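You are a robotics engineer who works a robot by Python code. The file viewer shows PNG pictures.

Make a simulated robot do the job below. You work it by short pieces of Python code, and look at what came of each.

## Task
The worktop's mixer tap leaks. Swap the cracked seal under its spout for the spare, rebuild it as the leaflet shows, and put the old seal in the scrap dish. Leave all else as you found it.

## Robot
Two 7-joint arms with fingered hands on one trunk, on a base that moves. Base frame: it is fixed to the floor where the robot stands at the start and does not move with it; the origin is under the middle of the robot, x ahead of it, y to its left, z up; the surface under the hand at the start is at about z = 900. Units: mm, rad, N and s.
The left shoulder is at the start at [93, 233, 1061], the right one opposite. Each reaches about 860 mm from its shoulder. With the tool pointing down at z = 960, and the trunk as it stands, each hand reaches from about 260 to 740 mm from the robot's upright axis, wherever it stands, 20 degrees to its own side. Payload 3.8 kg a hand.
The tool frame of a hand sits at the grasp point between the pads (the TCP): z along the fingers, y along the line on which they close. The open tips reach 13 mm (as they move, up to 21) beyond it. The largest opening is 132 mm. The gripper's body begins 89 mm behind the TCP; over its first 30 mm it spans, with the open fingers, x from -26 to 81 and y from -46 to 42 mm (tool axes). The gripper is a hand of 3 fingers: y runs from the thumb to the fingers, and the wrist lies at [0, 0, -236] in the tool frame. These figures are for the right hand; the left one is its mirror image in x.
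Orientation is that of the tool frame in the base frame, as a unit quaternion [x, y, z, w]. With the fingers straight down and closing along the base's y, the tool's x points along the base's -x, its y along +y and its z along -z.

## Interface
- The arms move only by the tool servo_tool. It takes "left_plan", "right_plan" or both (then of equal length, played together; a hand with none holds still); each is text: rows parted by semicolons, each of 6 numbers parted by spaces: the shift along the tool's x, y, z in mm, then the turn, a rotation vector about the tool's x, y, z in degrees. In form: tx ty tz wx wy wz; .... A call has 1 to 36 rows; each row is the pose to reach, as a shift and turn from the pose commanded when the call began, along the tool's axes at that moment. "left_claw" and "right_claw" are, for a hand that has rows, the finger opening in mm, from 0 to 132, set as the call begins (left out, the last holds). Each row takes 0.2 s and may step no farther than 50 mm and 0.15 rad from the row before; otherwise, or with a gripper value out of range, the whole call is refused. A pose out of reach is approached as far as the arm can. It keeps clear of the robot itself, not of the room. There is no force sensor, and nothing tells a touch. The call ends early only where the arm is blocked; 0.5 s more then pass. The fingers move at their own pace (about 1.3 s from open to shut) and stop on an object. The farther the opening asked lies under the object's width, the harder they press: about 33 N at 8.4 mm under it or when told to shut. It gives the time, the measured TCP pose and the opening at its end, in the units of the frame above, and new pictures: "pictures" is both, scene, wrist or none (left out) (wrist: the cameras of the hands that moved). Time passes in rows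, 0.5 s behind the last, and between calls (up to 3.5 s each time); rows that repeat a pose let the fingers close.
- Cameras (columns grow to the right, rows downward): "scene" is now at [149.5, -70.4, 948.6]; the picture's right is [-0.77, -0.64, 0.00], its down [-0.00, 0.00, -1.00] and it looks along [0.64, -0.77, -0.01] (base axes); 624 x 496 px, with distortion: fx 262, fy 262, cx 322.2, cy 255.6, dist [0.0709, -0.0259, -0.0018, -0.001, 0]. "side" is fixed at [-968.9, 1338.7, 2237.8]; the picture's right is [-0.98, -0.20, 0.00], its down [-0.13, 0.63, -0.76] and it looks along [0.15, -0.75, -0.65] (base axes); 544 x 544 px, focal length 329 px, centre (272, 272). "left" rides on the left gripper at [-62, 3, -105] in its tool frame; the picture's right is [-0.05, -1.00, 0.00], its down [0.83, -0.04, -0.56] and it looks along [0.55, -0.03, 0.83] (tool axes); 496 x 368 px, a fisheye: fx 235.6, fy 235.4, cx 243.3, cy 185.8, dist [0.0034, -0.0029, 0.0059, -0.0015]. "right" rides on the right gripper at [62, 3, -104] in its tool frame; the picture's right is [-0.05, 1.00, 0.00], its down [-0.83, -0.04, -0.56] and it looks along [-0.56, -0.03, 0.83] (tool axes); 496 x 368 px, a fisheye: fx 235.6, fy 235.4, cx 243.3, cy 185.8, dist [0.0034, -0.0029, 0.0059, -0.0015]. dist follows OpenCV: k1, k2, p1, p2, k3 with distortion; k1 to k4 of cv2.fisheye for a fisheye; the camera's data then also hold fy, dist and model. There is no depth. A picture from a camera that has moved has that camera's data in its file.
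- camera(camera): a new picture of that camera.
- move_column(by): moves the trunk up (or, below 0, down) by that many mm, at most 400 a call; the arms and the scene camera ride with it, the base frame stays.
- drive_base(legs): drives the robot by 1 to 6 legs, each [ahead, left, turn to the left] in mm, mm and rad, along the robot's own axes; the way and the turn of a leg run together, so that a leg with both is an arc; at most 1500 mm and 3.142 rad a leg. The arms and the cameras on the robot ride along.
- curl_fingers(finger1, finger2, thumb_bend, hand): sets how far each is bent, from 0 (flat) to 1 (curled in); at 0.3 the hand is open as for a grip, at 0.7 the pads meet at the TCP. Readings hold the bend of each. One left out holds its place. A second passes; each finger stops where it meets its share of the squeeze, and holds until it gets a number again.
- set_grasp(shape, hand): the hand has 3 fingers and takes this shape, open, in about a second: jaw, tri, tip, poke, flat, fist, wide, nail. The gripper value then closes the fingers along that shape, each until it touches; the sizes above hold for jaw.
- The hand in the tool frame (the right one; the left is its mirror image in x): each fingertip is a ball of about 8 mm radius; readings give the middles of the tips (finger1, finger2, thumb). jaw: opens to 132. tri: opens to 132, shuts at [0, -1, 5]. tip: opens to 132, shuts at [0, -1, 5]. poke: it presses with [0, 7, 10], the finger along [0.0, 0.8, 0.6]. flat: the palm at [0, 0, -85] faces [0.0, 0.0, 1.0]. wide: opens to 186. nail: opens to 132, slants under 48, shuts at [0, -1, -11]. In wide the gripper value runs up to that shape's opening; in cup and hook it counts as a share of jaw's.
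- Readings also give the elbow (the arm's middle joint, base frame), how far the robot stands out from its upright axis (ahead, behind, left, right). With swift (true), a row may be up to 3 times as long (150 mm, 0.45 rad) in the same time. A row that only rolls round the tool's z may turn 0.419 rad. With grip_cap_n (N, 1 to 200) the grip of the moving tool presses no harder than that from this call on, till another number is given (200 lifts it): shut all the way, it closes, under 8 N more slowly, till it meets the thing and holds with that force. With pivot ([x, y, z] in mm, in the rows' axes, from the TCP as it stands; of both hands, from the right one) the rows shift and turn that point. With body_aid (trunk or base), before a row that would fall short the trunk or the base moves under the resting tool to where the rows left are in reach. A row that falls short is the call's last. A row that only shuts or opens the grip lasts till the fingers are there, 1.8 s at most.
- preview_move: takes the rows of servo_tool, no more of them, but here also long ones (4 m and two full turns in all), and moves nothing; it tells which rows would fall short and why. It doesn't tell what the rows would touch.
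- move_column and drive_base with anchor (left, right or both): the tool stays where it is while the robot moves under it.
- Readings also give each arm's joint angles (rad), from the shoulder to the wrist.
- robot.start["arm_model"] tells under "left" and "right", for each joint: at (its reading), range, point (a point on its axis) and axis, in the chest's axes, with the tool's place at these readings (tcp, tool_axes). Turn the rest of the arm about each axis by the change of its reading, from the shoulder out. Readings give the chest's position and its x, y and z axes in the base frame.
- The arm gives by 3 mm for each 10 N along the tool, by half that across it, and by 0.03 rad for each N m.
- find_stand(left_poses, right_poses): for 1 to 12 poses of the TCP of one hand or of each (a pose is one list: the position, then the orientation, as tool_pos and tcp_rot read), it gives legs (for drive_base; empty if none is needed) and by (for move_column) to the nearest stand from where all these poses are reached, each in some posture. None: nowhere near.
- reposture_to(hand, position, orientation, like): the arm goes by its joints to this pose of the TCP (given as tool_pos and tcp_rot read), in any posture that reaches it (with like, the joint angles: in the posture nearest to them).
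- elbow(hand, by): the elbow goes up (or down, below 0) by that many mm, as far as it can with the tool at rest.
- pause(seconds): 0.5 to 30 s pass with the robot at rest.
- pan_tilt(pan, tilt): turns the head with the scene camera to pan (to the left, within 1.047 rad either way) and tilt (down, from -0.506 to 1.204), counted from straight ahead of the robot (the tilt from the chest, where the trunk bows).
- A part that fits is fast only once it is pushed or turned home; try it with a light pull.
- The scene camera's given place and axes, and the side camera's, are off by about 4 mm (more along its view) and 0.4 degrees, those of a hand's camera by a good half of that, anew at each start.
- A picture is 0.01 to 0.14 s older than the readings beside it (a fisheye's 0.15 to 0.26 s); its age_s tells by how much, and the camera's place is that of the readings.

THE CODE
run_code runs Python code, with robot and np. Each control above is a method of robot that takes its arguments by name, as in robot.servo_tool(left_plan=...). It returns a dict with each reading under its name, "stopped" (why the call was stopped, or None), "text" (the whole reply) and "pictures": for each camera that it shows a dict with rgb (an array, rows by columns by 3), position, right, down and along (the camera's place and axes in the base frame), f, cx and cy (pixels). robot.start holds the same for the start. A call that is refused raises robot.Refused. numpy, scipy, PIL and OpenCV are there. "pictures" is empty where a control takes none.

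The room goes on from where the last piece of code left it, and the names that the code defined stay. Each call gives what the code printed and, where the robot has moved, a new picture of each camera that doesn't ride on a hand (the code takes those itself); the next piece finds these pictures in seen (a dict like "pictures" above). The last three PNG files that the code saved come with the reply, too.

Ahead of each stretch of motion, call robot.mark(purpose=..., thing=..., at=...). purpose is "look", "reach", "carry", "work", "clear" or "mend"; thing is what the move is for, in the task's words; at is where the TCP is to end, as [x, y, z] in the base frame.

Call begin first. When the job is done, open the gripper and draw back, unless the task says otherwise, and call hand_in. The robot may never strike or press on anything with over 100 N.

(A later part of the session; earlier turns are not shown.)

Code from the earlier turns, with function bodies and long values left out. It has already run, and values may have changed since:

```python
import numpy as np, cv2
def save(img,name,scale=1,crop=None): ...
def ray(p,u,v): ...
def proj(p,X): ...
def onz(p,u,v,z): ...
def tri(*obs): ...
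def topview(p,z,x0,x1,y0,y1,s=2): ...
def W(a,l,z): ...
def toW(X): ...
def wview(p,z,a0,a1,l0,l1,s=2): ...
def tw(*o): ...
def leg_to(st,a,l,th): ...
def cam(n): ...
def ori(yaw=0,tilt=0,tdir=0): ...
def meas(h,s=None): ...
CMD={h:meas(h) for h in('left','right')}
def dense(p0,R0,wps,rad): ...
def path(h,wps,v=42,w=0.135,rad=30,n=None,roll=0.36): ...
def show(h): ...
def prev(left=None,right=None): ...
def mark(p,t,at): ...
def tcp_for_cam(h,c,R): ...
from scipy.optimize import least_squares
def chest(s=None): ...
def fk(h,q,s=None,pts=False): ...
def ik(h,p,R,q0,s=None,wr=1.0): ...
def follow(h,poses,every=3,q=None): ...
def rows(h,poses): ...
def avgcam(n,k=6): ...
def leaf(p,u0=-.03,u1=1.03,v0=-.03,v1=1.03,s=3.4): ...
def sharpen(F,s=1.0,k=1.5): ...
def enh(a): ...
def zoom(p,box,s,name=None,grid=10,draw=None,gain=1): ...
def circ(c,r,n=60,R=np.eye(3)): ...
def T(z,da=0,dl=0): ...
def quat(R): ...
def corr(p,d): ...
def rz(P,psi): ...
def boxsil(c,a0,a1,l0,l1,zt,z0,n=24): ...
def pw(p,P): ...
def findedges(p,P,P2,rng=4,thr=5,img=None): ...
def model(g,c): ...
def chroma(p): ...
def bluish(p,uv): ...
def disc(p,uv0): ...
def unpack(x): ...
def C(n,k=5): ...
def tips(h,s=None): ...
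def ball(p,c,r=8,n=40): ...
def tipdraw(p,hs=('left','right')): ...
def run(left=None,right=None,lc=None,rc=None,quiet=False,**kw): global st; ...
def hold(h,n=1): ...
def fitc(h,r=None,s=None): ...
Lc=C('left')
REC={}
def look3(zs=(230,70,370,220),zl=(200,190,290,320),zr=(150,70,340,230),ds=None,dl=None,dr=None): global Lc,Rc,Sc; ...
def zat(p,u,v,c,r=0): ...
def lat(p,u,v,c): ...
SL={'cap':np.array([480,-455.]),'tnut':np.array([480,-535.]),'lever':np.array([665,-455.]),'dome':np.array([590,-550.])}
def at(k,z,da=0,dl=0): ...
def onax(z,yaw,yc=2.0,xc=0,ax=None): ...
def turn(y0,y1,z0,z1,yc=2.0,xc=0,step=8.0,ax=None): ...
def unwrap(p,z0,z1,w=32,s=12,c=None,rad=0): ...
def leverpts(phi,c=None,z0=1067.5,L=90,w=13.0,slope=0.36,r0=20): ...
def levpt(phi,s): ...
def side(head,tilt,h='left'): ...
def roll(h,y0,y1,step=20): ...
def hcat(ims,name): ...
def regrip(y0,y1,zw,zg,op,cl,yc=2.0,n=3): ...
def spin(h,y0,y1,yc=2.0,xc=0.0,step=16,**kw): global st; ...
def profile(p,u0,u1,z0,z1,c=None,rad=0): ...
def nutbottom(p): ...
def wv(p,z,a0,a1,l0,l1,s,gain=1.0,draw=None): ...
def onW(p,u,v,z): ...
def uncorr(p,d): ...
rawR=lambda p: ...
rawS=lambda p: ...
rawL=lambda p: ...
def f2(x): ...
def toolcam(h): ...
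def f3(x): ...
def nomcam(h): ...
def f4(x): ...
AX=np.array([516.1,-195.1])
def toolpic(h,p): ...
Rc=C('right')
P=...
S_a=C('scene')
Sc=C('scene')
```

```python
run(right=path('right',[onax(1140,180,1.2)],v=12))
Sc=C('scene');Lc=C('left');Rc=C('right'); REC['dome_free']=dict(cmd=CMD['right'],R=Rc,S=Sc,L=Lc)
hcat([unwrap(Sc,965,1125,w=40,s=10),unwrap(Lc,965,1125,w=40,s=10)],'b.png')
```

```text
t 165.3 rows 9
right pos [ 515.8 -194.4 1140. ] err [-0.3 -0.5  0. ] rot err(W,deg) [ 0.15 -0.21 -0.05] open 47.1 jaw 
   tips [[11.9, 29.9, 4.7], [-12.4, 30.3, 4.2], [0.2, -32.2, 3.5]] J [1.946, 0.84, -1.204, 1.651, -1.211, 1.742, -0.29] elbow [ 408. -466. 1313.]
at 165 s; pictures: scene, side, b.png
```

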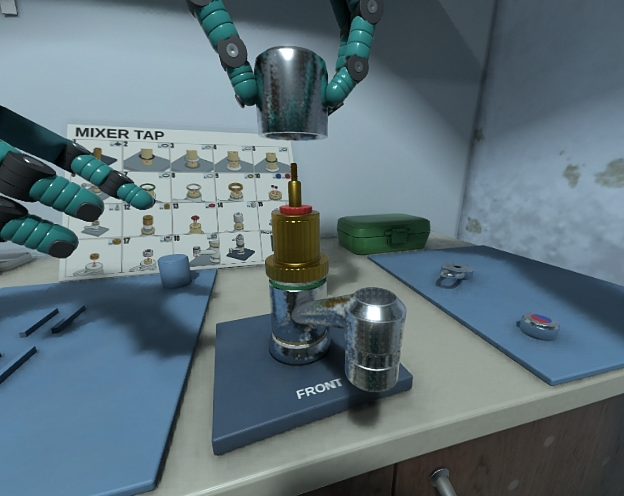

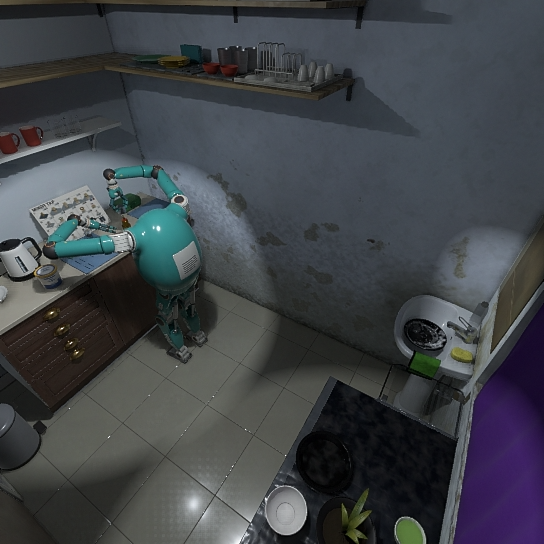

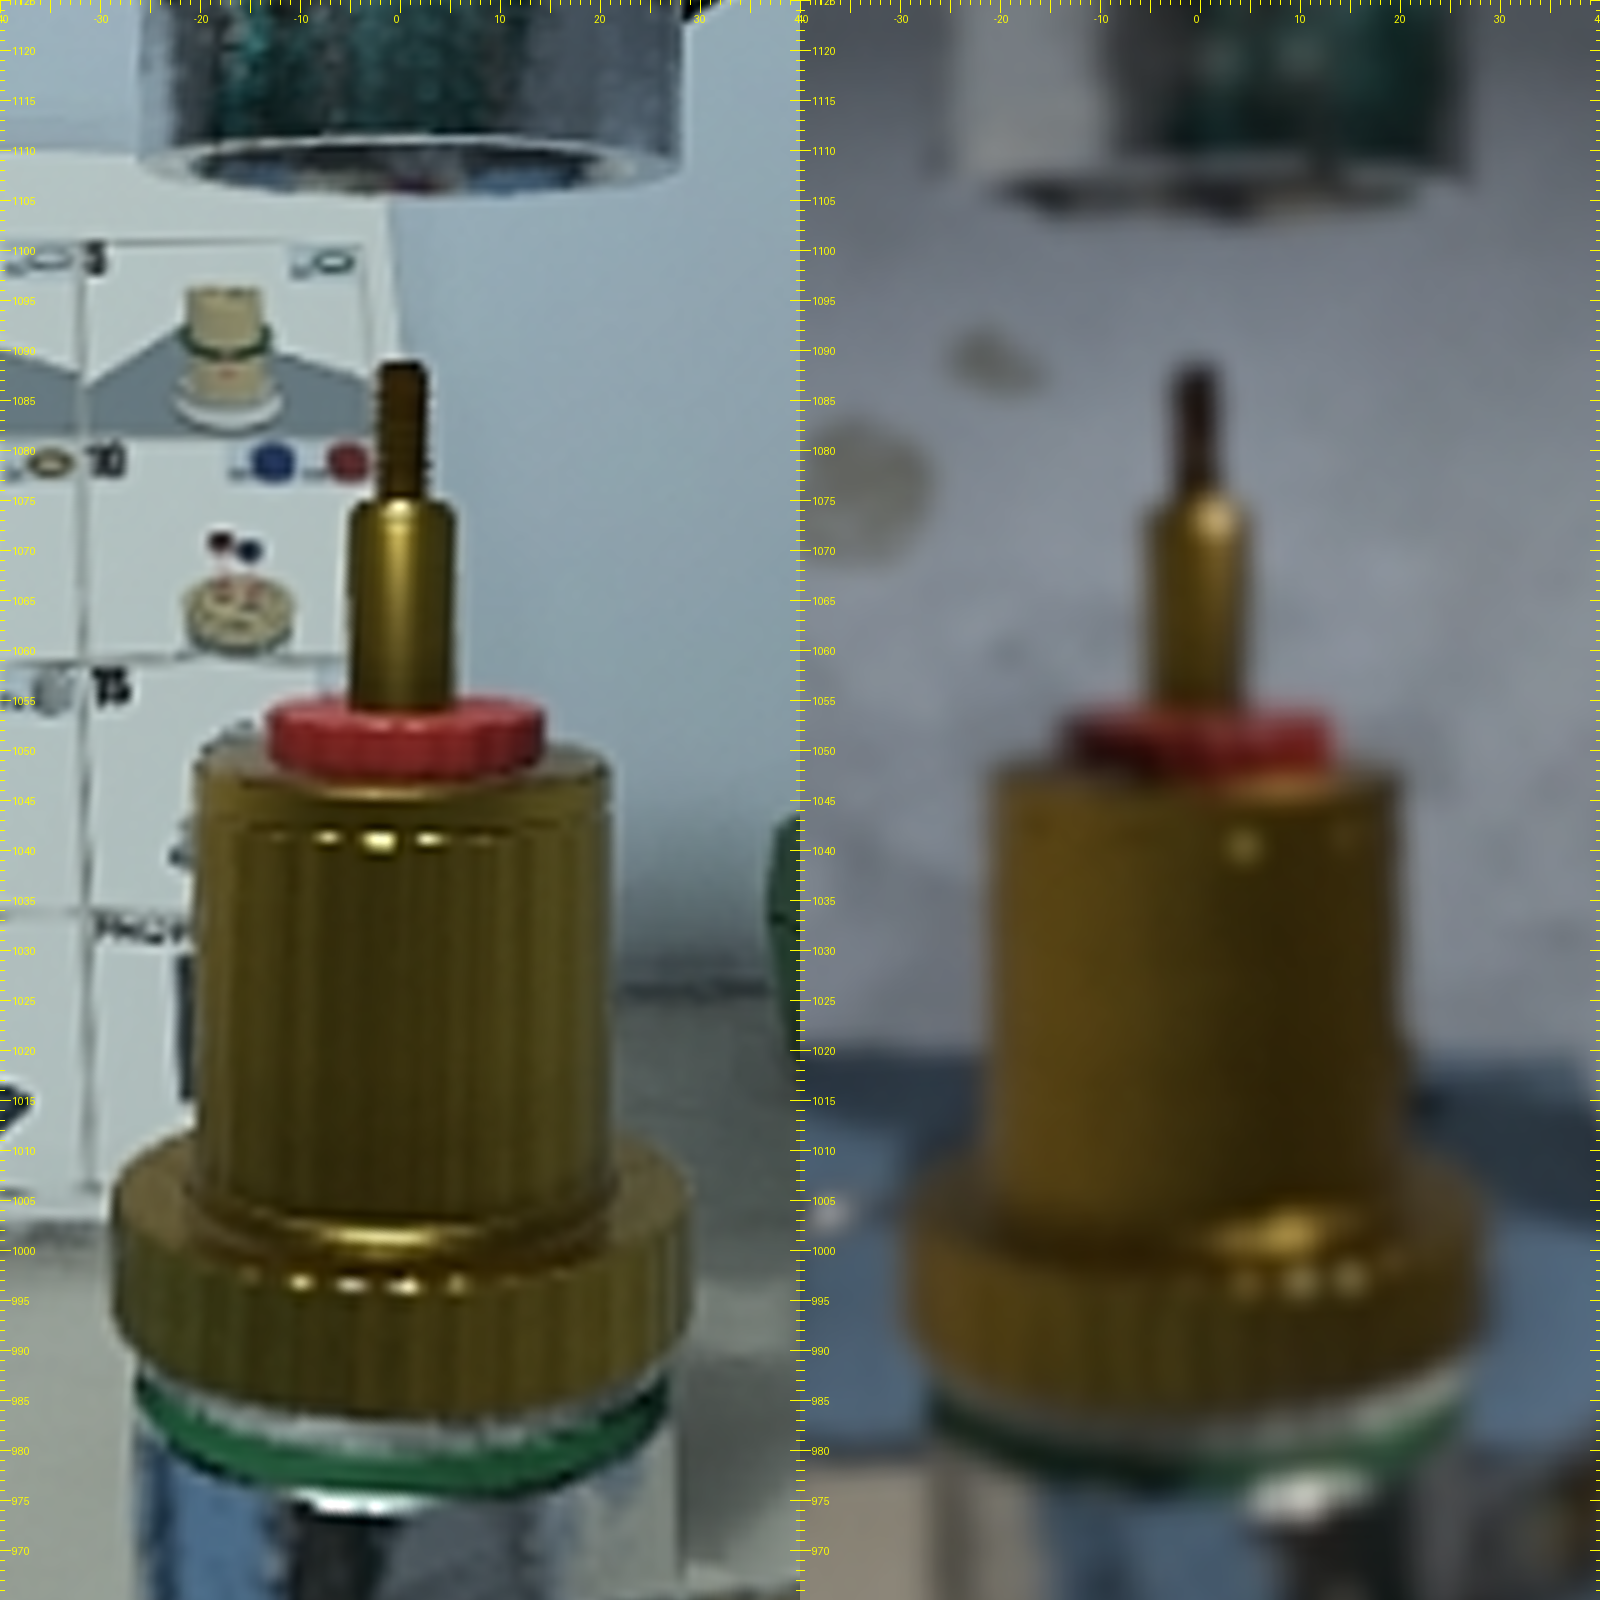

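```python
unwrap(REC['dome_pick']['S'],1080,1200,w=70,s=7).save('b.png')
mark('carry','dome cover of the tap',at('dome',938))
P=path('right',[(T(1148,10,-120),None),(at('dome',1050),None),onax(952,180,1.2,ax=SL['dome'])+(30,),onax(937.6,180,1.2,ax=SL['dome'])+(6,)],rad=60)
run(right=P)
mark('clear','dome cover of the tap',at('dome',1000))
run(right=hold('right',2),rc=76)
Rc=C('right'); REC['dome_down']=dict(cmd=CMD['right'],R=Rc)
zoom(Rc,(130,80,360,290),4,'a.png')
```

```text
t 168.6 rows 16
right pos [ 564.  -574.4  939.8] err [-1.  -0.6  2.2] rot err(W,deg) [ 0.    0.   -0.05] open 46.6 jaw 
   tips [[11.9, 29.9, 4.7], [-12.4, 30.3, 4.2], [0.2, -32.2, 3.5]] J [1.351, 1.454, -1.314, 1.513, -1.428, 1.386, -1.22] elbow [ 277. -647. 1226.]
t 170.2 rows 2
right pos [ 563.8 -574.4  937.5] err [-1.2 -0.6 -0.1] rot err(W,deg) [ 0.11  0.02 -0.05] open 73.9 jaw 
   tips [[11.6, 45.2, 5.7], [-11.9, 45.0, 4.7], [0.6, -47.6, 3.7]] J [1.347, 1.452, -1.314, 1.513, -1.429, 1.382, -1.222] elbow [ 277. -647. 1224.]
at 170 s; pictures: scene, side, b.png, a.png
```

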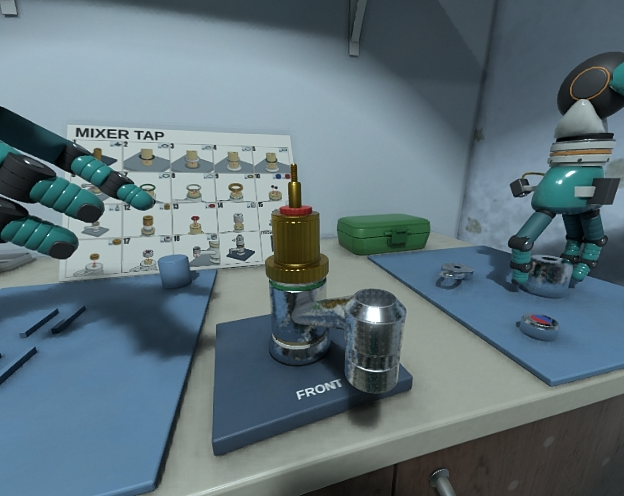

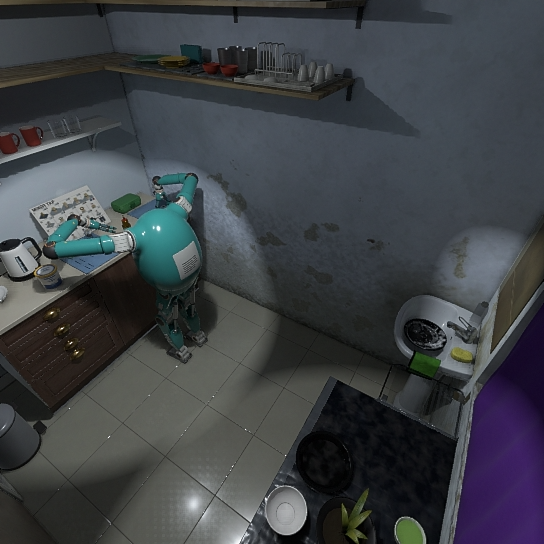

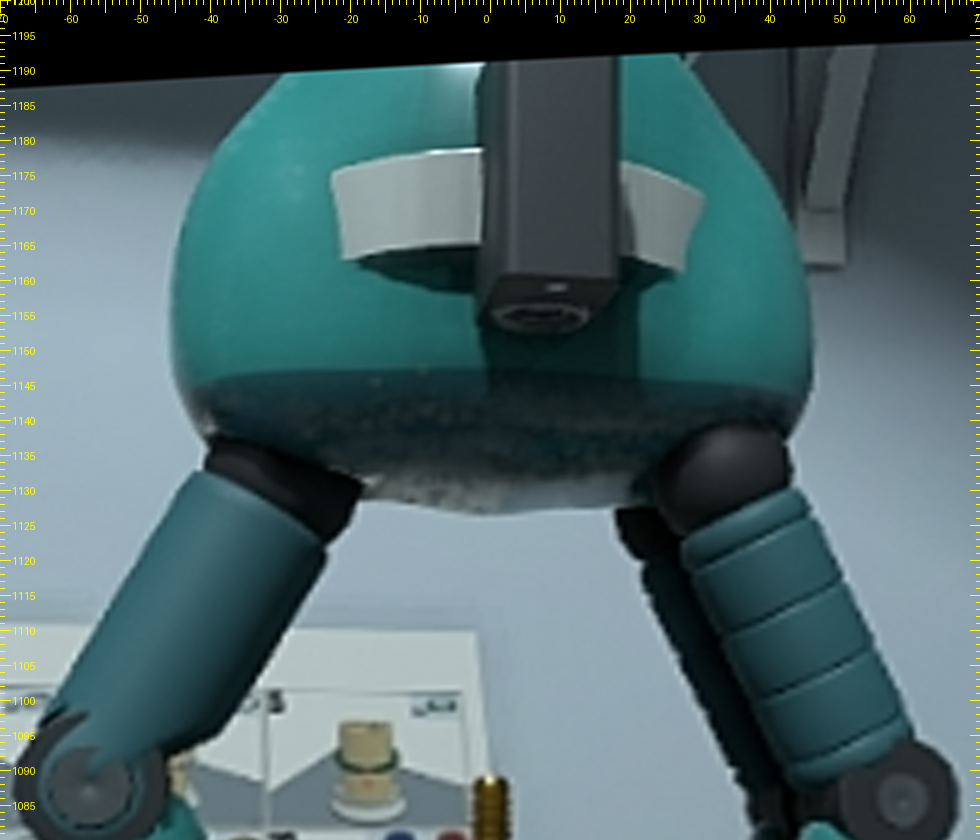

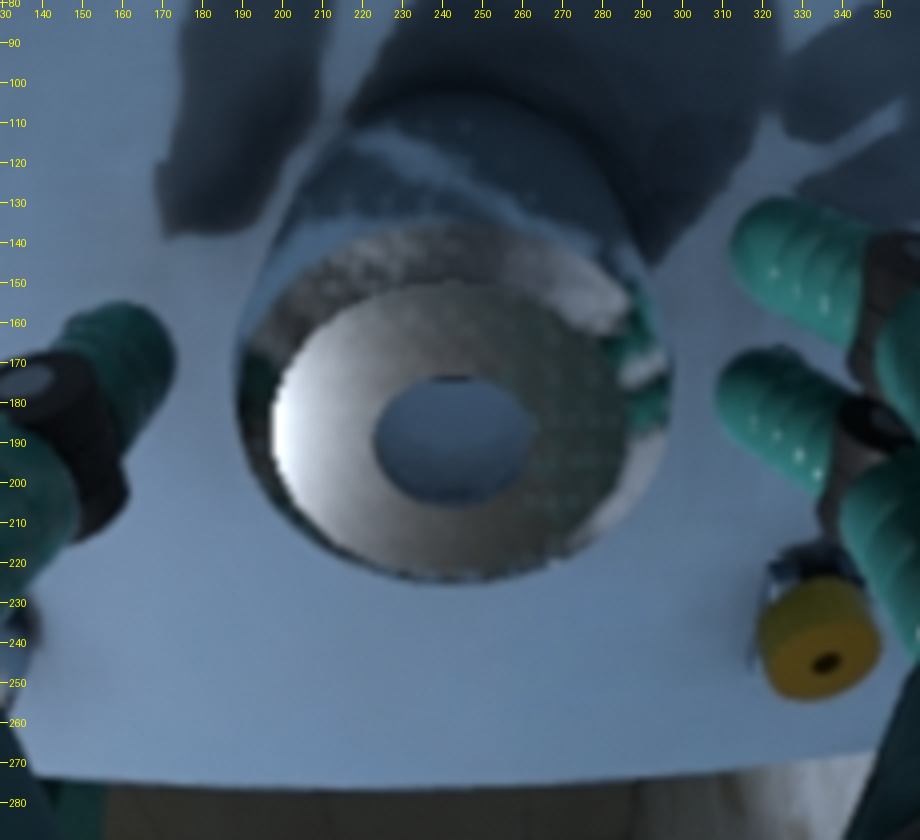

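```python
RRw=ori(100,50,100); pRw=np.array([540,-340,1020.])
PL=path('left',[(np.array([505,-90,1130]),ori(10,25,-88)),(T(1150,0,30),ori(-75)),onax(1112,-150,1.2)],rad=40,w=0.14)
PR=path('right',[(at('dome',1005),None,25),(np.array([555,-450,1050]),ori(140,25,100)),(pRw,RRw)],rad=50,n=22)
prev(left=PL,right=PR); follow('left',PL,6); follow('right',PR,6)
```

```text
32 rows: every row is in reach
left fingertips at the last pose, as now bent (base frame): [[413.0, -421.0, 1107.0], [436.0, -416.0, 1107.0], [405.0, -303.0, 1108.0]]
right fingertips at the last pose, as now bent (base frame): [[342.0, -502.0, 1008.0], [346.0, -487.0, 1026.0], [435.0, -512.0, 1017.0]]
0 [ 1.39  1.27 -1.09  1.98 -0.98  0.87  0.8 ] 0.0 [ 330.  355. 1213.]
6 [ 1.58  1.1  -1.04  1.87 -1.08  1.23  0.25] 0.0 [ 373.  307. 1239.]
12 [ 1.74  0.92 -1.03  1.76 -1.18  1.48 -0.37] 0.0 [ 405.  246. 1268.]
18 [ 1.89  0.64 -1.07  1.49 -1.24  1.75 -1.13] 0.0 [ 429.  152. 1289.]
24 [ 1.93  0.49 -1.08  1.39 -1.35  1.83 -1.91] 0.0 [ 432.  101. 1290.]
30 [ 1.89  0.42 -1.06  1.37 -1.42  1.83 -2.72] 0.0 [ 436.   85. 1270.]
31 [ 1.88  0.42 -1.06  1.37 -1.42  1.83 -2.79] 0.0 [ 437.   83. 1269.]
0 [ 1.36  1.46 -1.31  1.51 -1.43  1.4  -1.23] 0.0 [ 279. -646. 1228.]
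6 [ 1.48  1.45 -1.25  1.46 -1.25  1.58 -1.01] 0.0 [ 285. -638. 1249.]
12 [ 1.47  1.44 -1.22  1.51 -0.96  1.49 -0.47] 0.0 [ 287. -637. 1247.]
18 [ 1.39  1.38 -1.25  1.53 -0.7   1.34 -0.05] 0.0 [ 300. -633. 1225.]
21 [ 1.35  1.37 -1.26  1.58 -0.6   1.22  0.09] 0.0 [ 299. -634. 1215.]
at 170 s; pictures: scene, side
```

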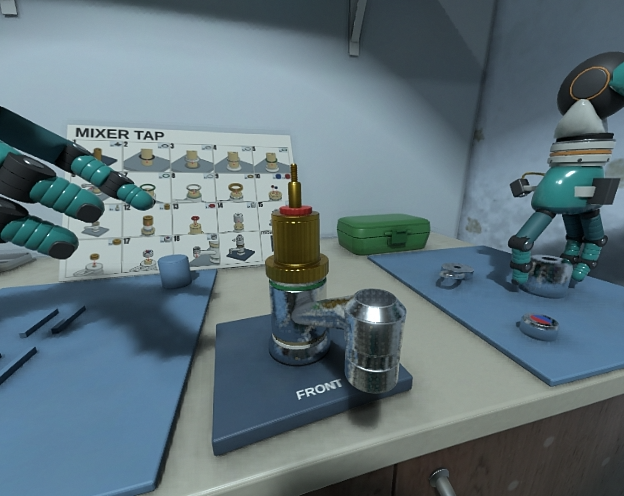

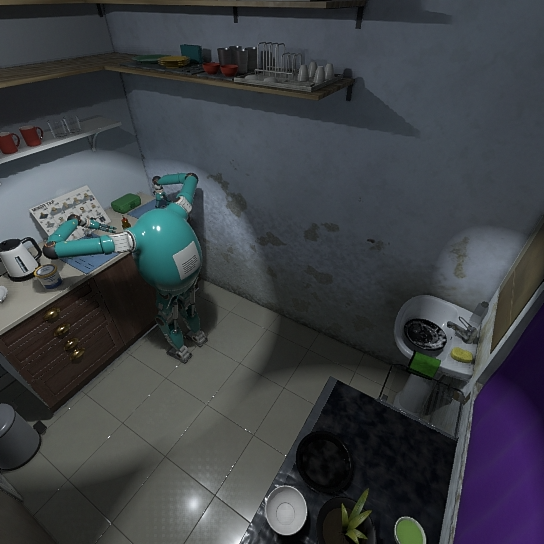

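```python
mark('reach','ring nut of the tap',T(1009))
PL=path('left',[(np.array([505,-90,1130]),ori(10,25,-88)),(T(1150,0,30),ori(-75)),onax(1118,-150,1.2)],rad=40,w=0.14)
run(left=PL,right=PR,lc=80,rc=84)
run(left=path('left',[onax(1025,-150,1.2)],v=16))
Sc=C('scene');Lc=C('left');Rc=C('right')
td=[(circ(T(1006.5),29),'yellow'),(circ(T(1049),20.7),'yellow'),(circ(T(1089),2.5),'yellow')]
hcat([zoom(Sc,(210,110,380,310),5,draw=td+tipdraw(Sc,['left'])),zoom(Rc,(160,120,330,320),5,draw=td+tipdraw(Rc,['left']))],'a.png')
zoom(Lc,(130,90,350,290),5,'b.png',draw=td+tipdraw(Lc,['left']))
```

```text
t 177.1 rows 32
left pos [ 513.9 -193.4 1116.6] err [-1.6  0.6 -1.4] rot err(W,deg) [-0.15  0.05 -0.26] open 79.1 jaw 
   tips [[-12.2, 48.3, 4.3], [12.2, 48.2, 4.9], [-0.4, -49.1, 3.7]] J [1.927, 0.442, -1.115, 1.372, -1.365, 1.791, -2.806] elbow [ 435.   83. 1284.]
right pos [ 540.4 -340.3 1018.5] err [ 0.4 -0.3 -1.5] rot err(W,deg) [0.21 0.07 0.32] open 79.8 jaw 
   tips [[11.7, 49.0, 4.9], [-12.2, 49.7, 5.3], [0.0, -51.8, 3.6]] J [1.321, 1.367, -1.229, 1.581, -0.611, 1.23, 0.098] elbow [ 300. -638. 1211.]
t 179.0 rows 7
left pos [ 515.4 -193.5 1026.3] err [-0.1  0.5  1.3] rot err(W,deg) [-0.15  0.05 -0.14] open 79.1 jaw 
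   tips [[-12.2, 48.3, 4.3], [12.2, 48.2, 4.9], [-0.4, -49.1, 3.7]] J [1.78, 0.428, -1.201, 1.477, -1.48, 1.658, -2.765] elbow [ 442.   96. 1231.]
at 179 s; pictures: scene, side, a.png, b.png
```

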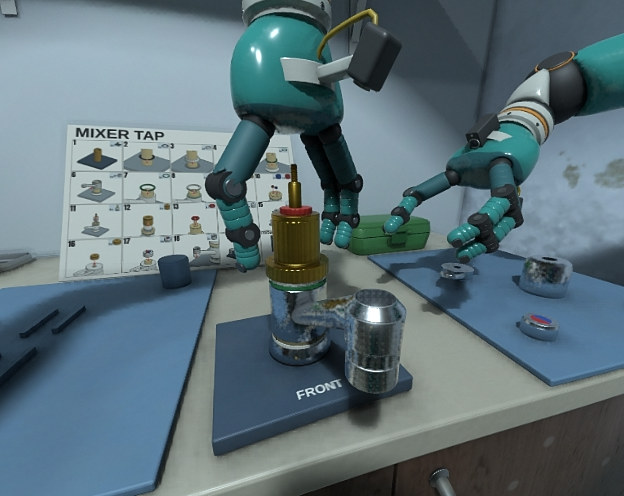

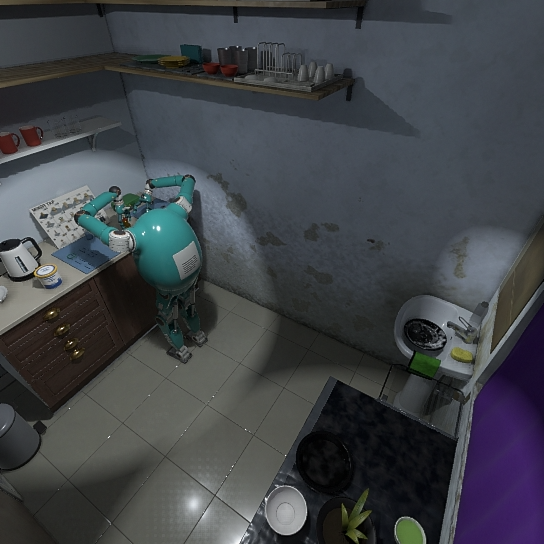

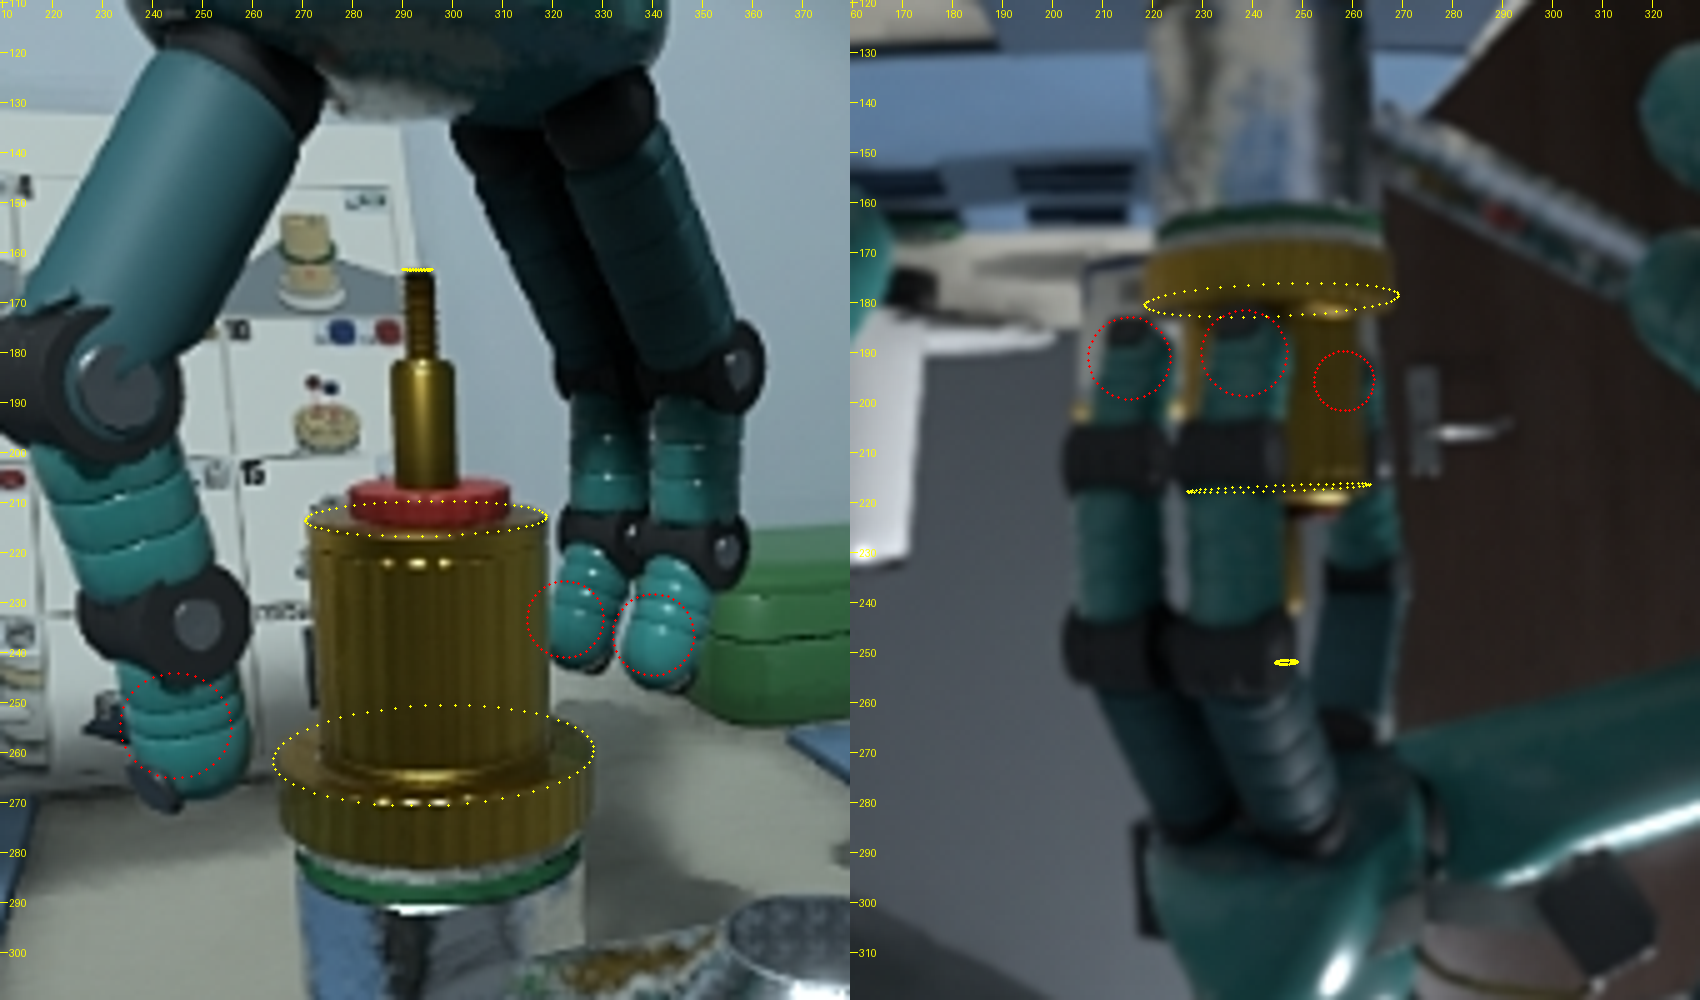

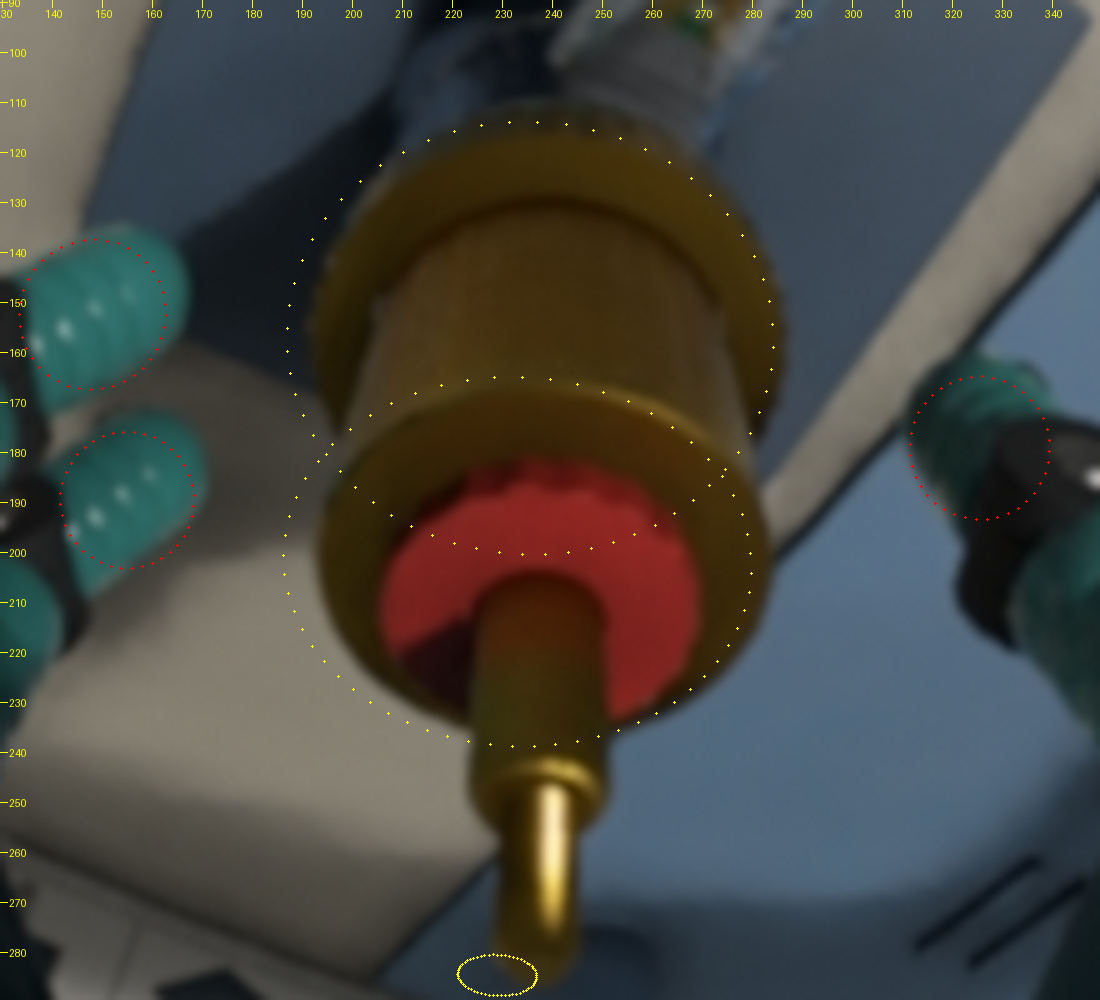

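```python
def fitcirc(p,c,r,free='xy',arc=(0,360),rngs=(6,3,2),Rm=np.eye(3),img=None,thr=4,n=72,ret=False):
    c=np.array(c,float); t=np.radians(np.linspace(arc[0],arc[1],n,endpoint=False))
    def pts(v,dt=0):
        cc=c.copy(); rr=r; 
        for k,x in zip(free,v):
            if k=='r': rr=r+x
            else: cc['xyz'.index(k)]+=x
        return cc+np.stack([rr*np.cos(t+dt),rr*np.sin(t+dt),0*t],-1)@Rm.T,cc,rr
    v=np.zeros(len(free))
    for rg in rngs:
        uv,nn,ok=findedges(p,pts(v)[0],pts(v,.01)[0],rg,thr,img)
        s=least_squares(lambda v:((pw(p,pts(v)[0][ok])-uv[ok])*nn[ok]).sum(1),v,loss='cauchy',f_scale=.5); v=s.x
    _,cc,rr=pts(v); return np.round(cc,2),round(rr,2),int(ok.sum()),round(float(np.median(np.abs(s.fun))),2)
tp=toolpic('left',Lc)
a=fitcirc(tp,(0,-1,-24.5),20.6,'xy',(-100,100)); b=fitcirc(tp,(0,-1,17.5),28.8,'xy',(110,250)); c=fitcirc(tp,(0,-1,-29.5),13.8,'xyr',(0,360))
print(a,b,c)
zoom(tp,(170,90,310,290),5,'b.png',draw=[(circ(k[0],k[1]),'yellow') for k in(a,b,c)]+[(circ((a[0][0],a[0][1],-64.5),2.5),'cyan')])
```

```text
(array([ -0.54,  -0.66, -24.5 ]), 20.6, 59, 0.48) (array([-0.69,  0.79, 17.5 ]), 28.8, 37, 0.37) (array([  1.41,  -0.95, -29.5 ]), np.float64(14.46), 47, 0.47)
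at 179 s; pictures: b.png
```

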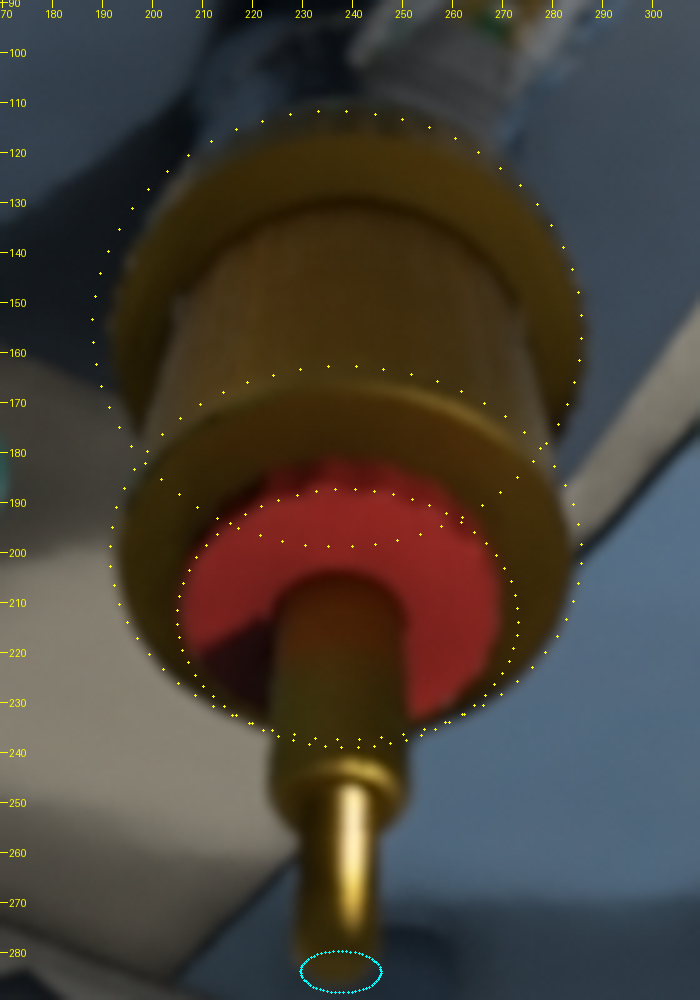

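```python
AXL=AX+[0.1,1.1]
def onl(z,yaw,yc=1.0,ax=None): return onax(z,yaw,yc,0,AXL if ax is None else ax)
run(left=path('left',[onl(1009,-150)],v=8),quiet=True)
mark('work','ring nut of the tap',T(1009))
run(left=hold('left',4),lc=43)
S_a=C('scene')
spin('left',-150,-110,yc=1.0,step=6)
Sc=C('scene')
hcat([zoom(S_a,(200,120,420,460),4),zoom(Sc,(200,120,420,460),4)],'a.png')
```

```text
t 181.7 rows 4
left pos [ 514.9 -192.5 1008.1] err [-0.8  0.6 -0.9] rot err(W,deg) [-0.26  0.01 -0.26] open 50.0 jaw 
   tips [[-11.8, 33.2, 4.9], [11.4, 32.5, 5.5], [0.6, -32.2, 4.4]] J [1.754, 0.426, -1.218, 1.489, -1.504, 1.635, -2.763] elbow [ 445.   97. 1222.]
t 183.7 None []
left pos [ 515.  -193.9 1009.3] err [-0.3 -0.2  0.3] rot err(W,deg) [-0.41 -0.08 -0.22] open 50.1 jaw 
   tips [[-11.8, 33.2, 4.9], [11.4, 32.5, 5.5], [0.1, -32.5, 2.6]] J [1.765, 0.429, -1.232, 1.491, -1.496, 1.62, -2.065] elbow [ 443.   96. 1228.]
at 184 s; pictures: scene, side, a.png
```

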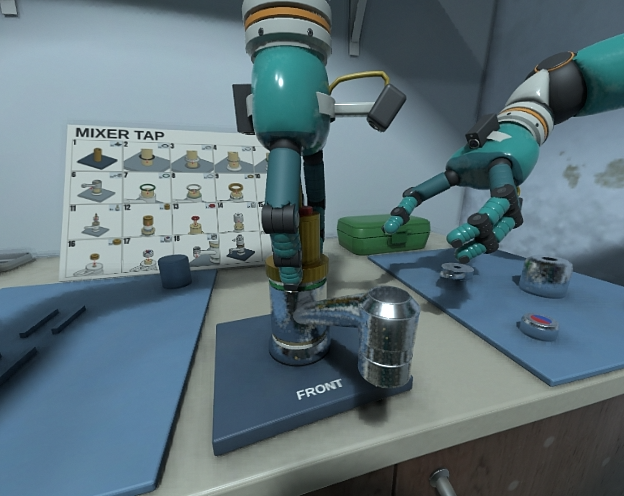

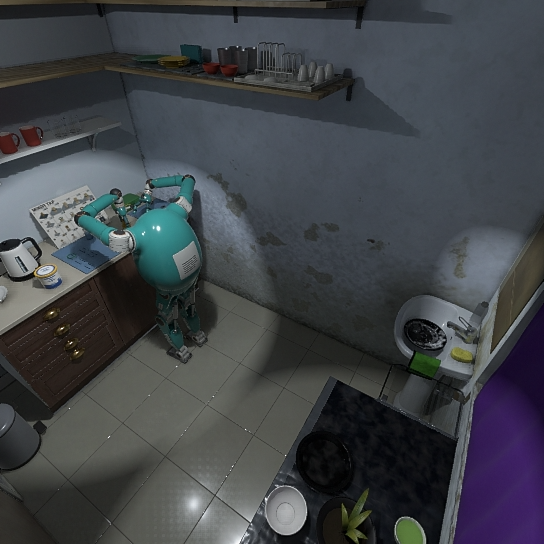

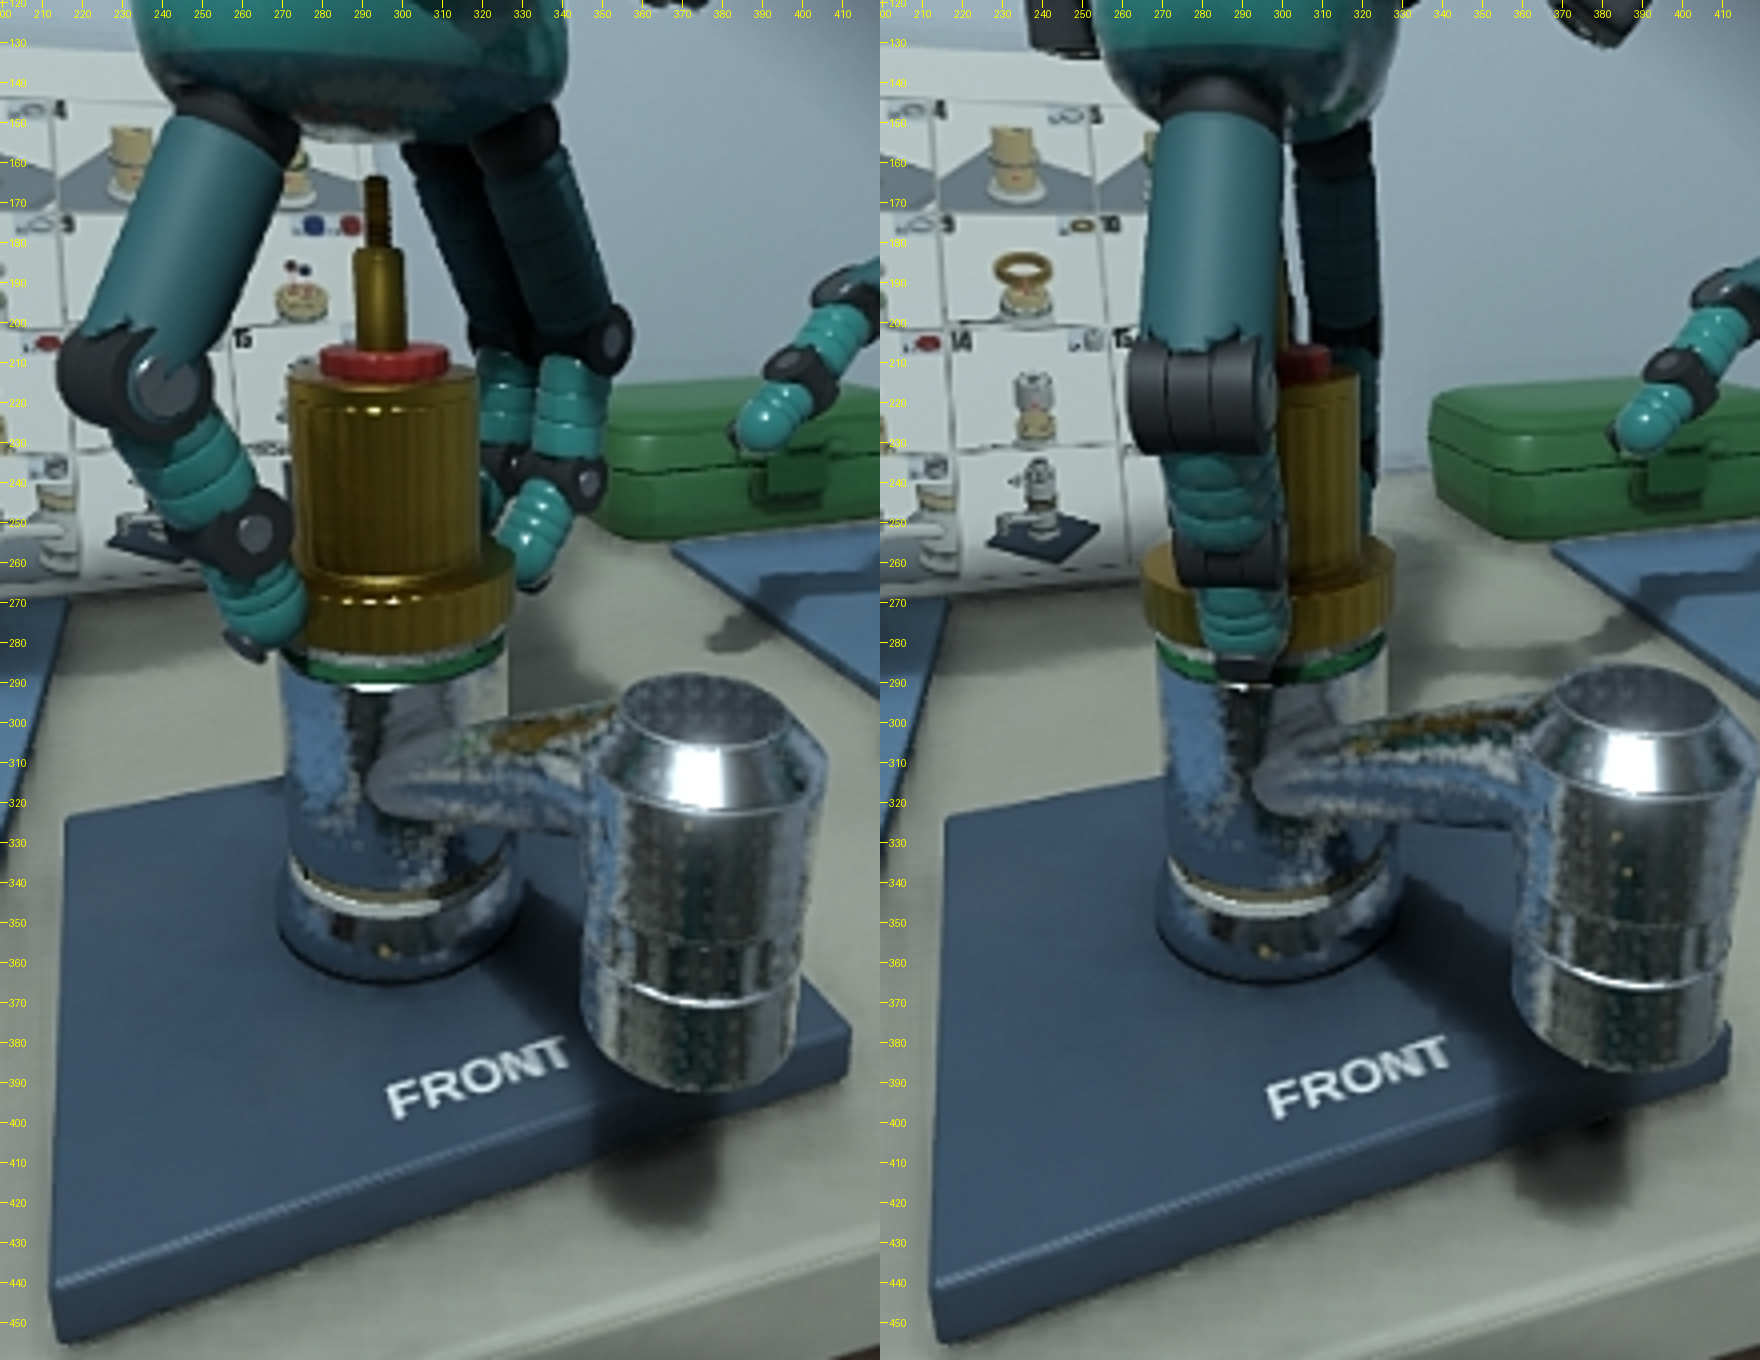

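```python
S_0=REC['dome_free']['S']
run(left=[onl(1010.8,-110)],quiet=True)
spin('left',-110,0,yc=1.0,step=14)
Sc=C('scene')
hcat([unwrap(S_0,965,1025,w=40,s=12),unwrap(Sc,965,1025,w=40,s=12)],'b.png')
```

```text
t 186.3 None []
left pos [ 516.5 -196.2 1010.3] err [ 0.3 -1.2 -0.5] rot err(W,deg) [ 0.04 -0.23  0.06] open 50.0 jaw 
   tips [[-11.8, 33.2, 4.9], [11.4, 32.5, 5.5], [0.2, -34.1, 4.0]] J [1.834, 0.44, -1.318, 1.475, -1.424, 1.559, -0.152] elbow [ 440.   94. 1245.]
at 186 s; pictures: scene, side, b.png
```

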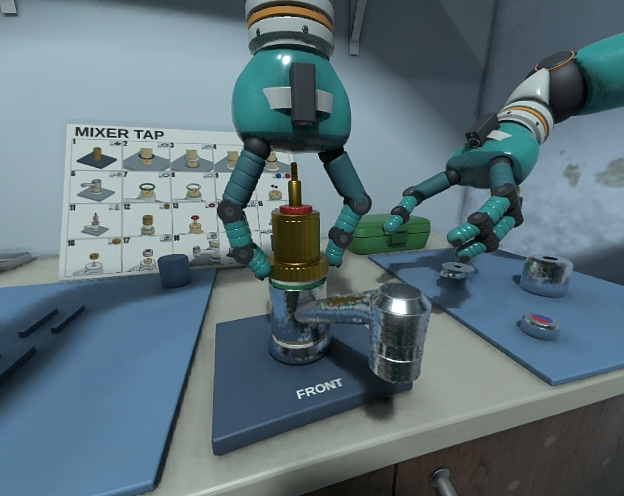

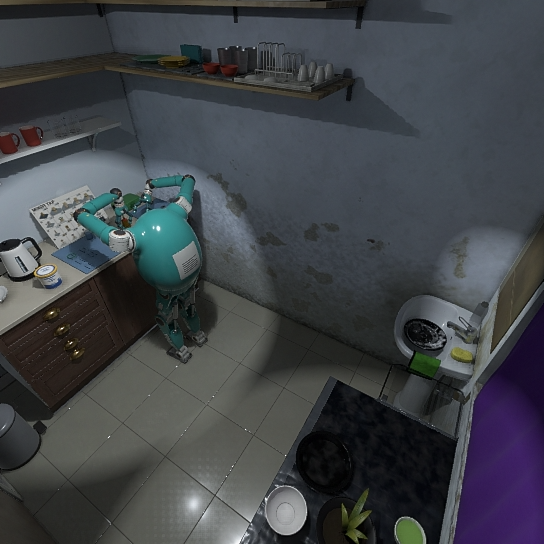

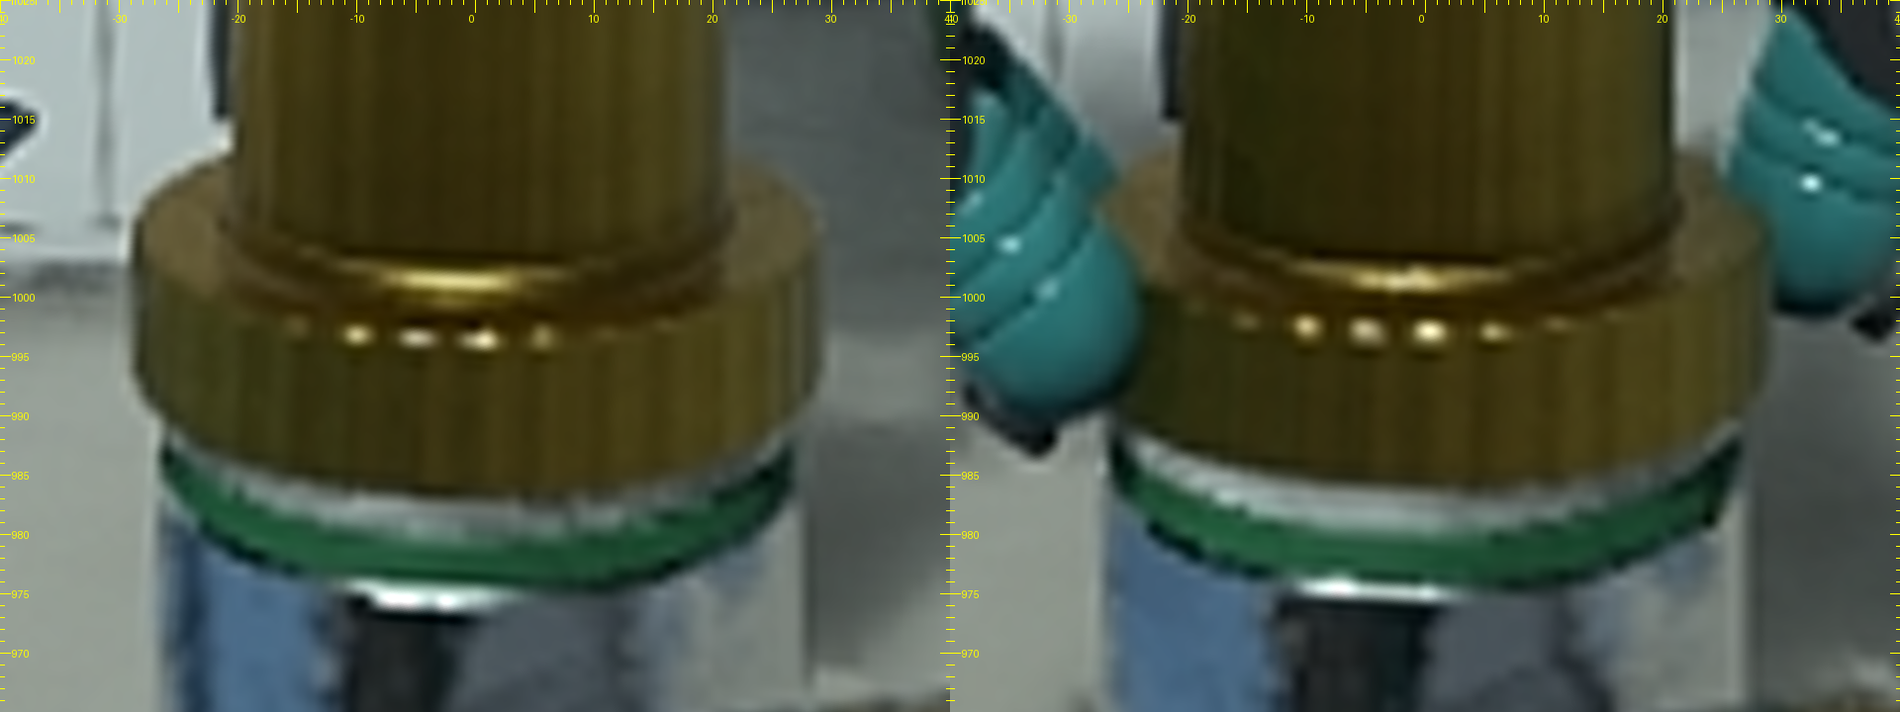

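```python
def ringtop(p):
    zs,c=profile(p,-12,8,1000,1030,rad=28); s=c.sum(1); return round(zs[np.argmax(s[:])],2)
def glint(p):
    zs,c=profile(p,-12,8,1002,1022,rad=28); s=c[:,0]; 
    from scipy.signal import find_peaks
    k,_=find_peaks(s,prominence=12); return np.round(zs[k],2)
def regripL(y0,y1,zw,zg,op,cl,yc=1.0,n=3):
    run(left=[onl(zw,y0,0)],lc=op,quiet=True)
    run(left=roll('left',y0,y1),quiet=True)
    run(left=[onl(zg,y1,yc)],quiet=True)
    run(left=hold('left',n),lc=cl)
print('rest',glint(S_0))
run(left=[onl(1012,0)],quiet=True)
spin('left',0,170,yc=1.0,step=16)
S_a=C('scene'); print(1,glint(S_a))
regripL(170,-150,1011,1009.3,68,43)
run(left=[onl(1013,-150)],quiet=True)
spin('left',-150,170,yc=1.0,step=16)
Sc=C('scene'); print(2,glint(Sc))
hcat([unwrap(S_a,965,1025,w=40,s=12),unwrap(Sc,965,1025,w=40,s=12)],'b.png')
```

```text
rest [1006.9  1011.15]
t 189.3 None []
left pos [ 516.4 -192.7 1011.2] err [ 0.   0.3 -0.8] rot err(W,deg) [-0.13  0.22  0.21] open 49.5 jaw 
   tips [[-11.6, 31.5, 4.7], [11.5, 31.9, 4.8], [0.2, -34.1, 4.0]] J [1.951, 0.471, -1.482, 1.485, -1.281, 1.424, 2.787] elbow [ 433.   93. 1283.]
1 [1008.2  1011.15]
t 195.7 rows 3
left pos [ 515.2 -193.6 1008.9] err [-0.5 -0.5 -0.4] rot err(W,deg) [-0.3   0.11  0.21] open 49.5 jaw 
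   tips [[-11.6, 31.1, 4.6], [11.6, 33.6, 4.4], [-0.4, -32.8, 3.1]] J [1.759, 0.426, -1.216, 1.487, -1.501, 1.634, -2.756] elbow [ 446.   96. 1223.]
t 200.8 None []
left pos [ 515.6 -193.5 1011.8] err [-0.7 -0.5 -1.2] rot err(W,deg) [0.   0.   0.07] open 48.3 jaw 
   tips [[-11.6, 31.1, 4.6], [11.6, 33.6, 4.4], [-0.1, -32.8, 3.9]] J [1.963, 0.471, -1.497, 1.489, -1.272, 1.414, 2.786] elbow [ 433.   91. 1284.]
2 [1009.6]
at 201 s; pictures: scene, side, b.png
```

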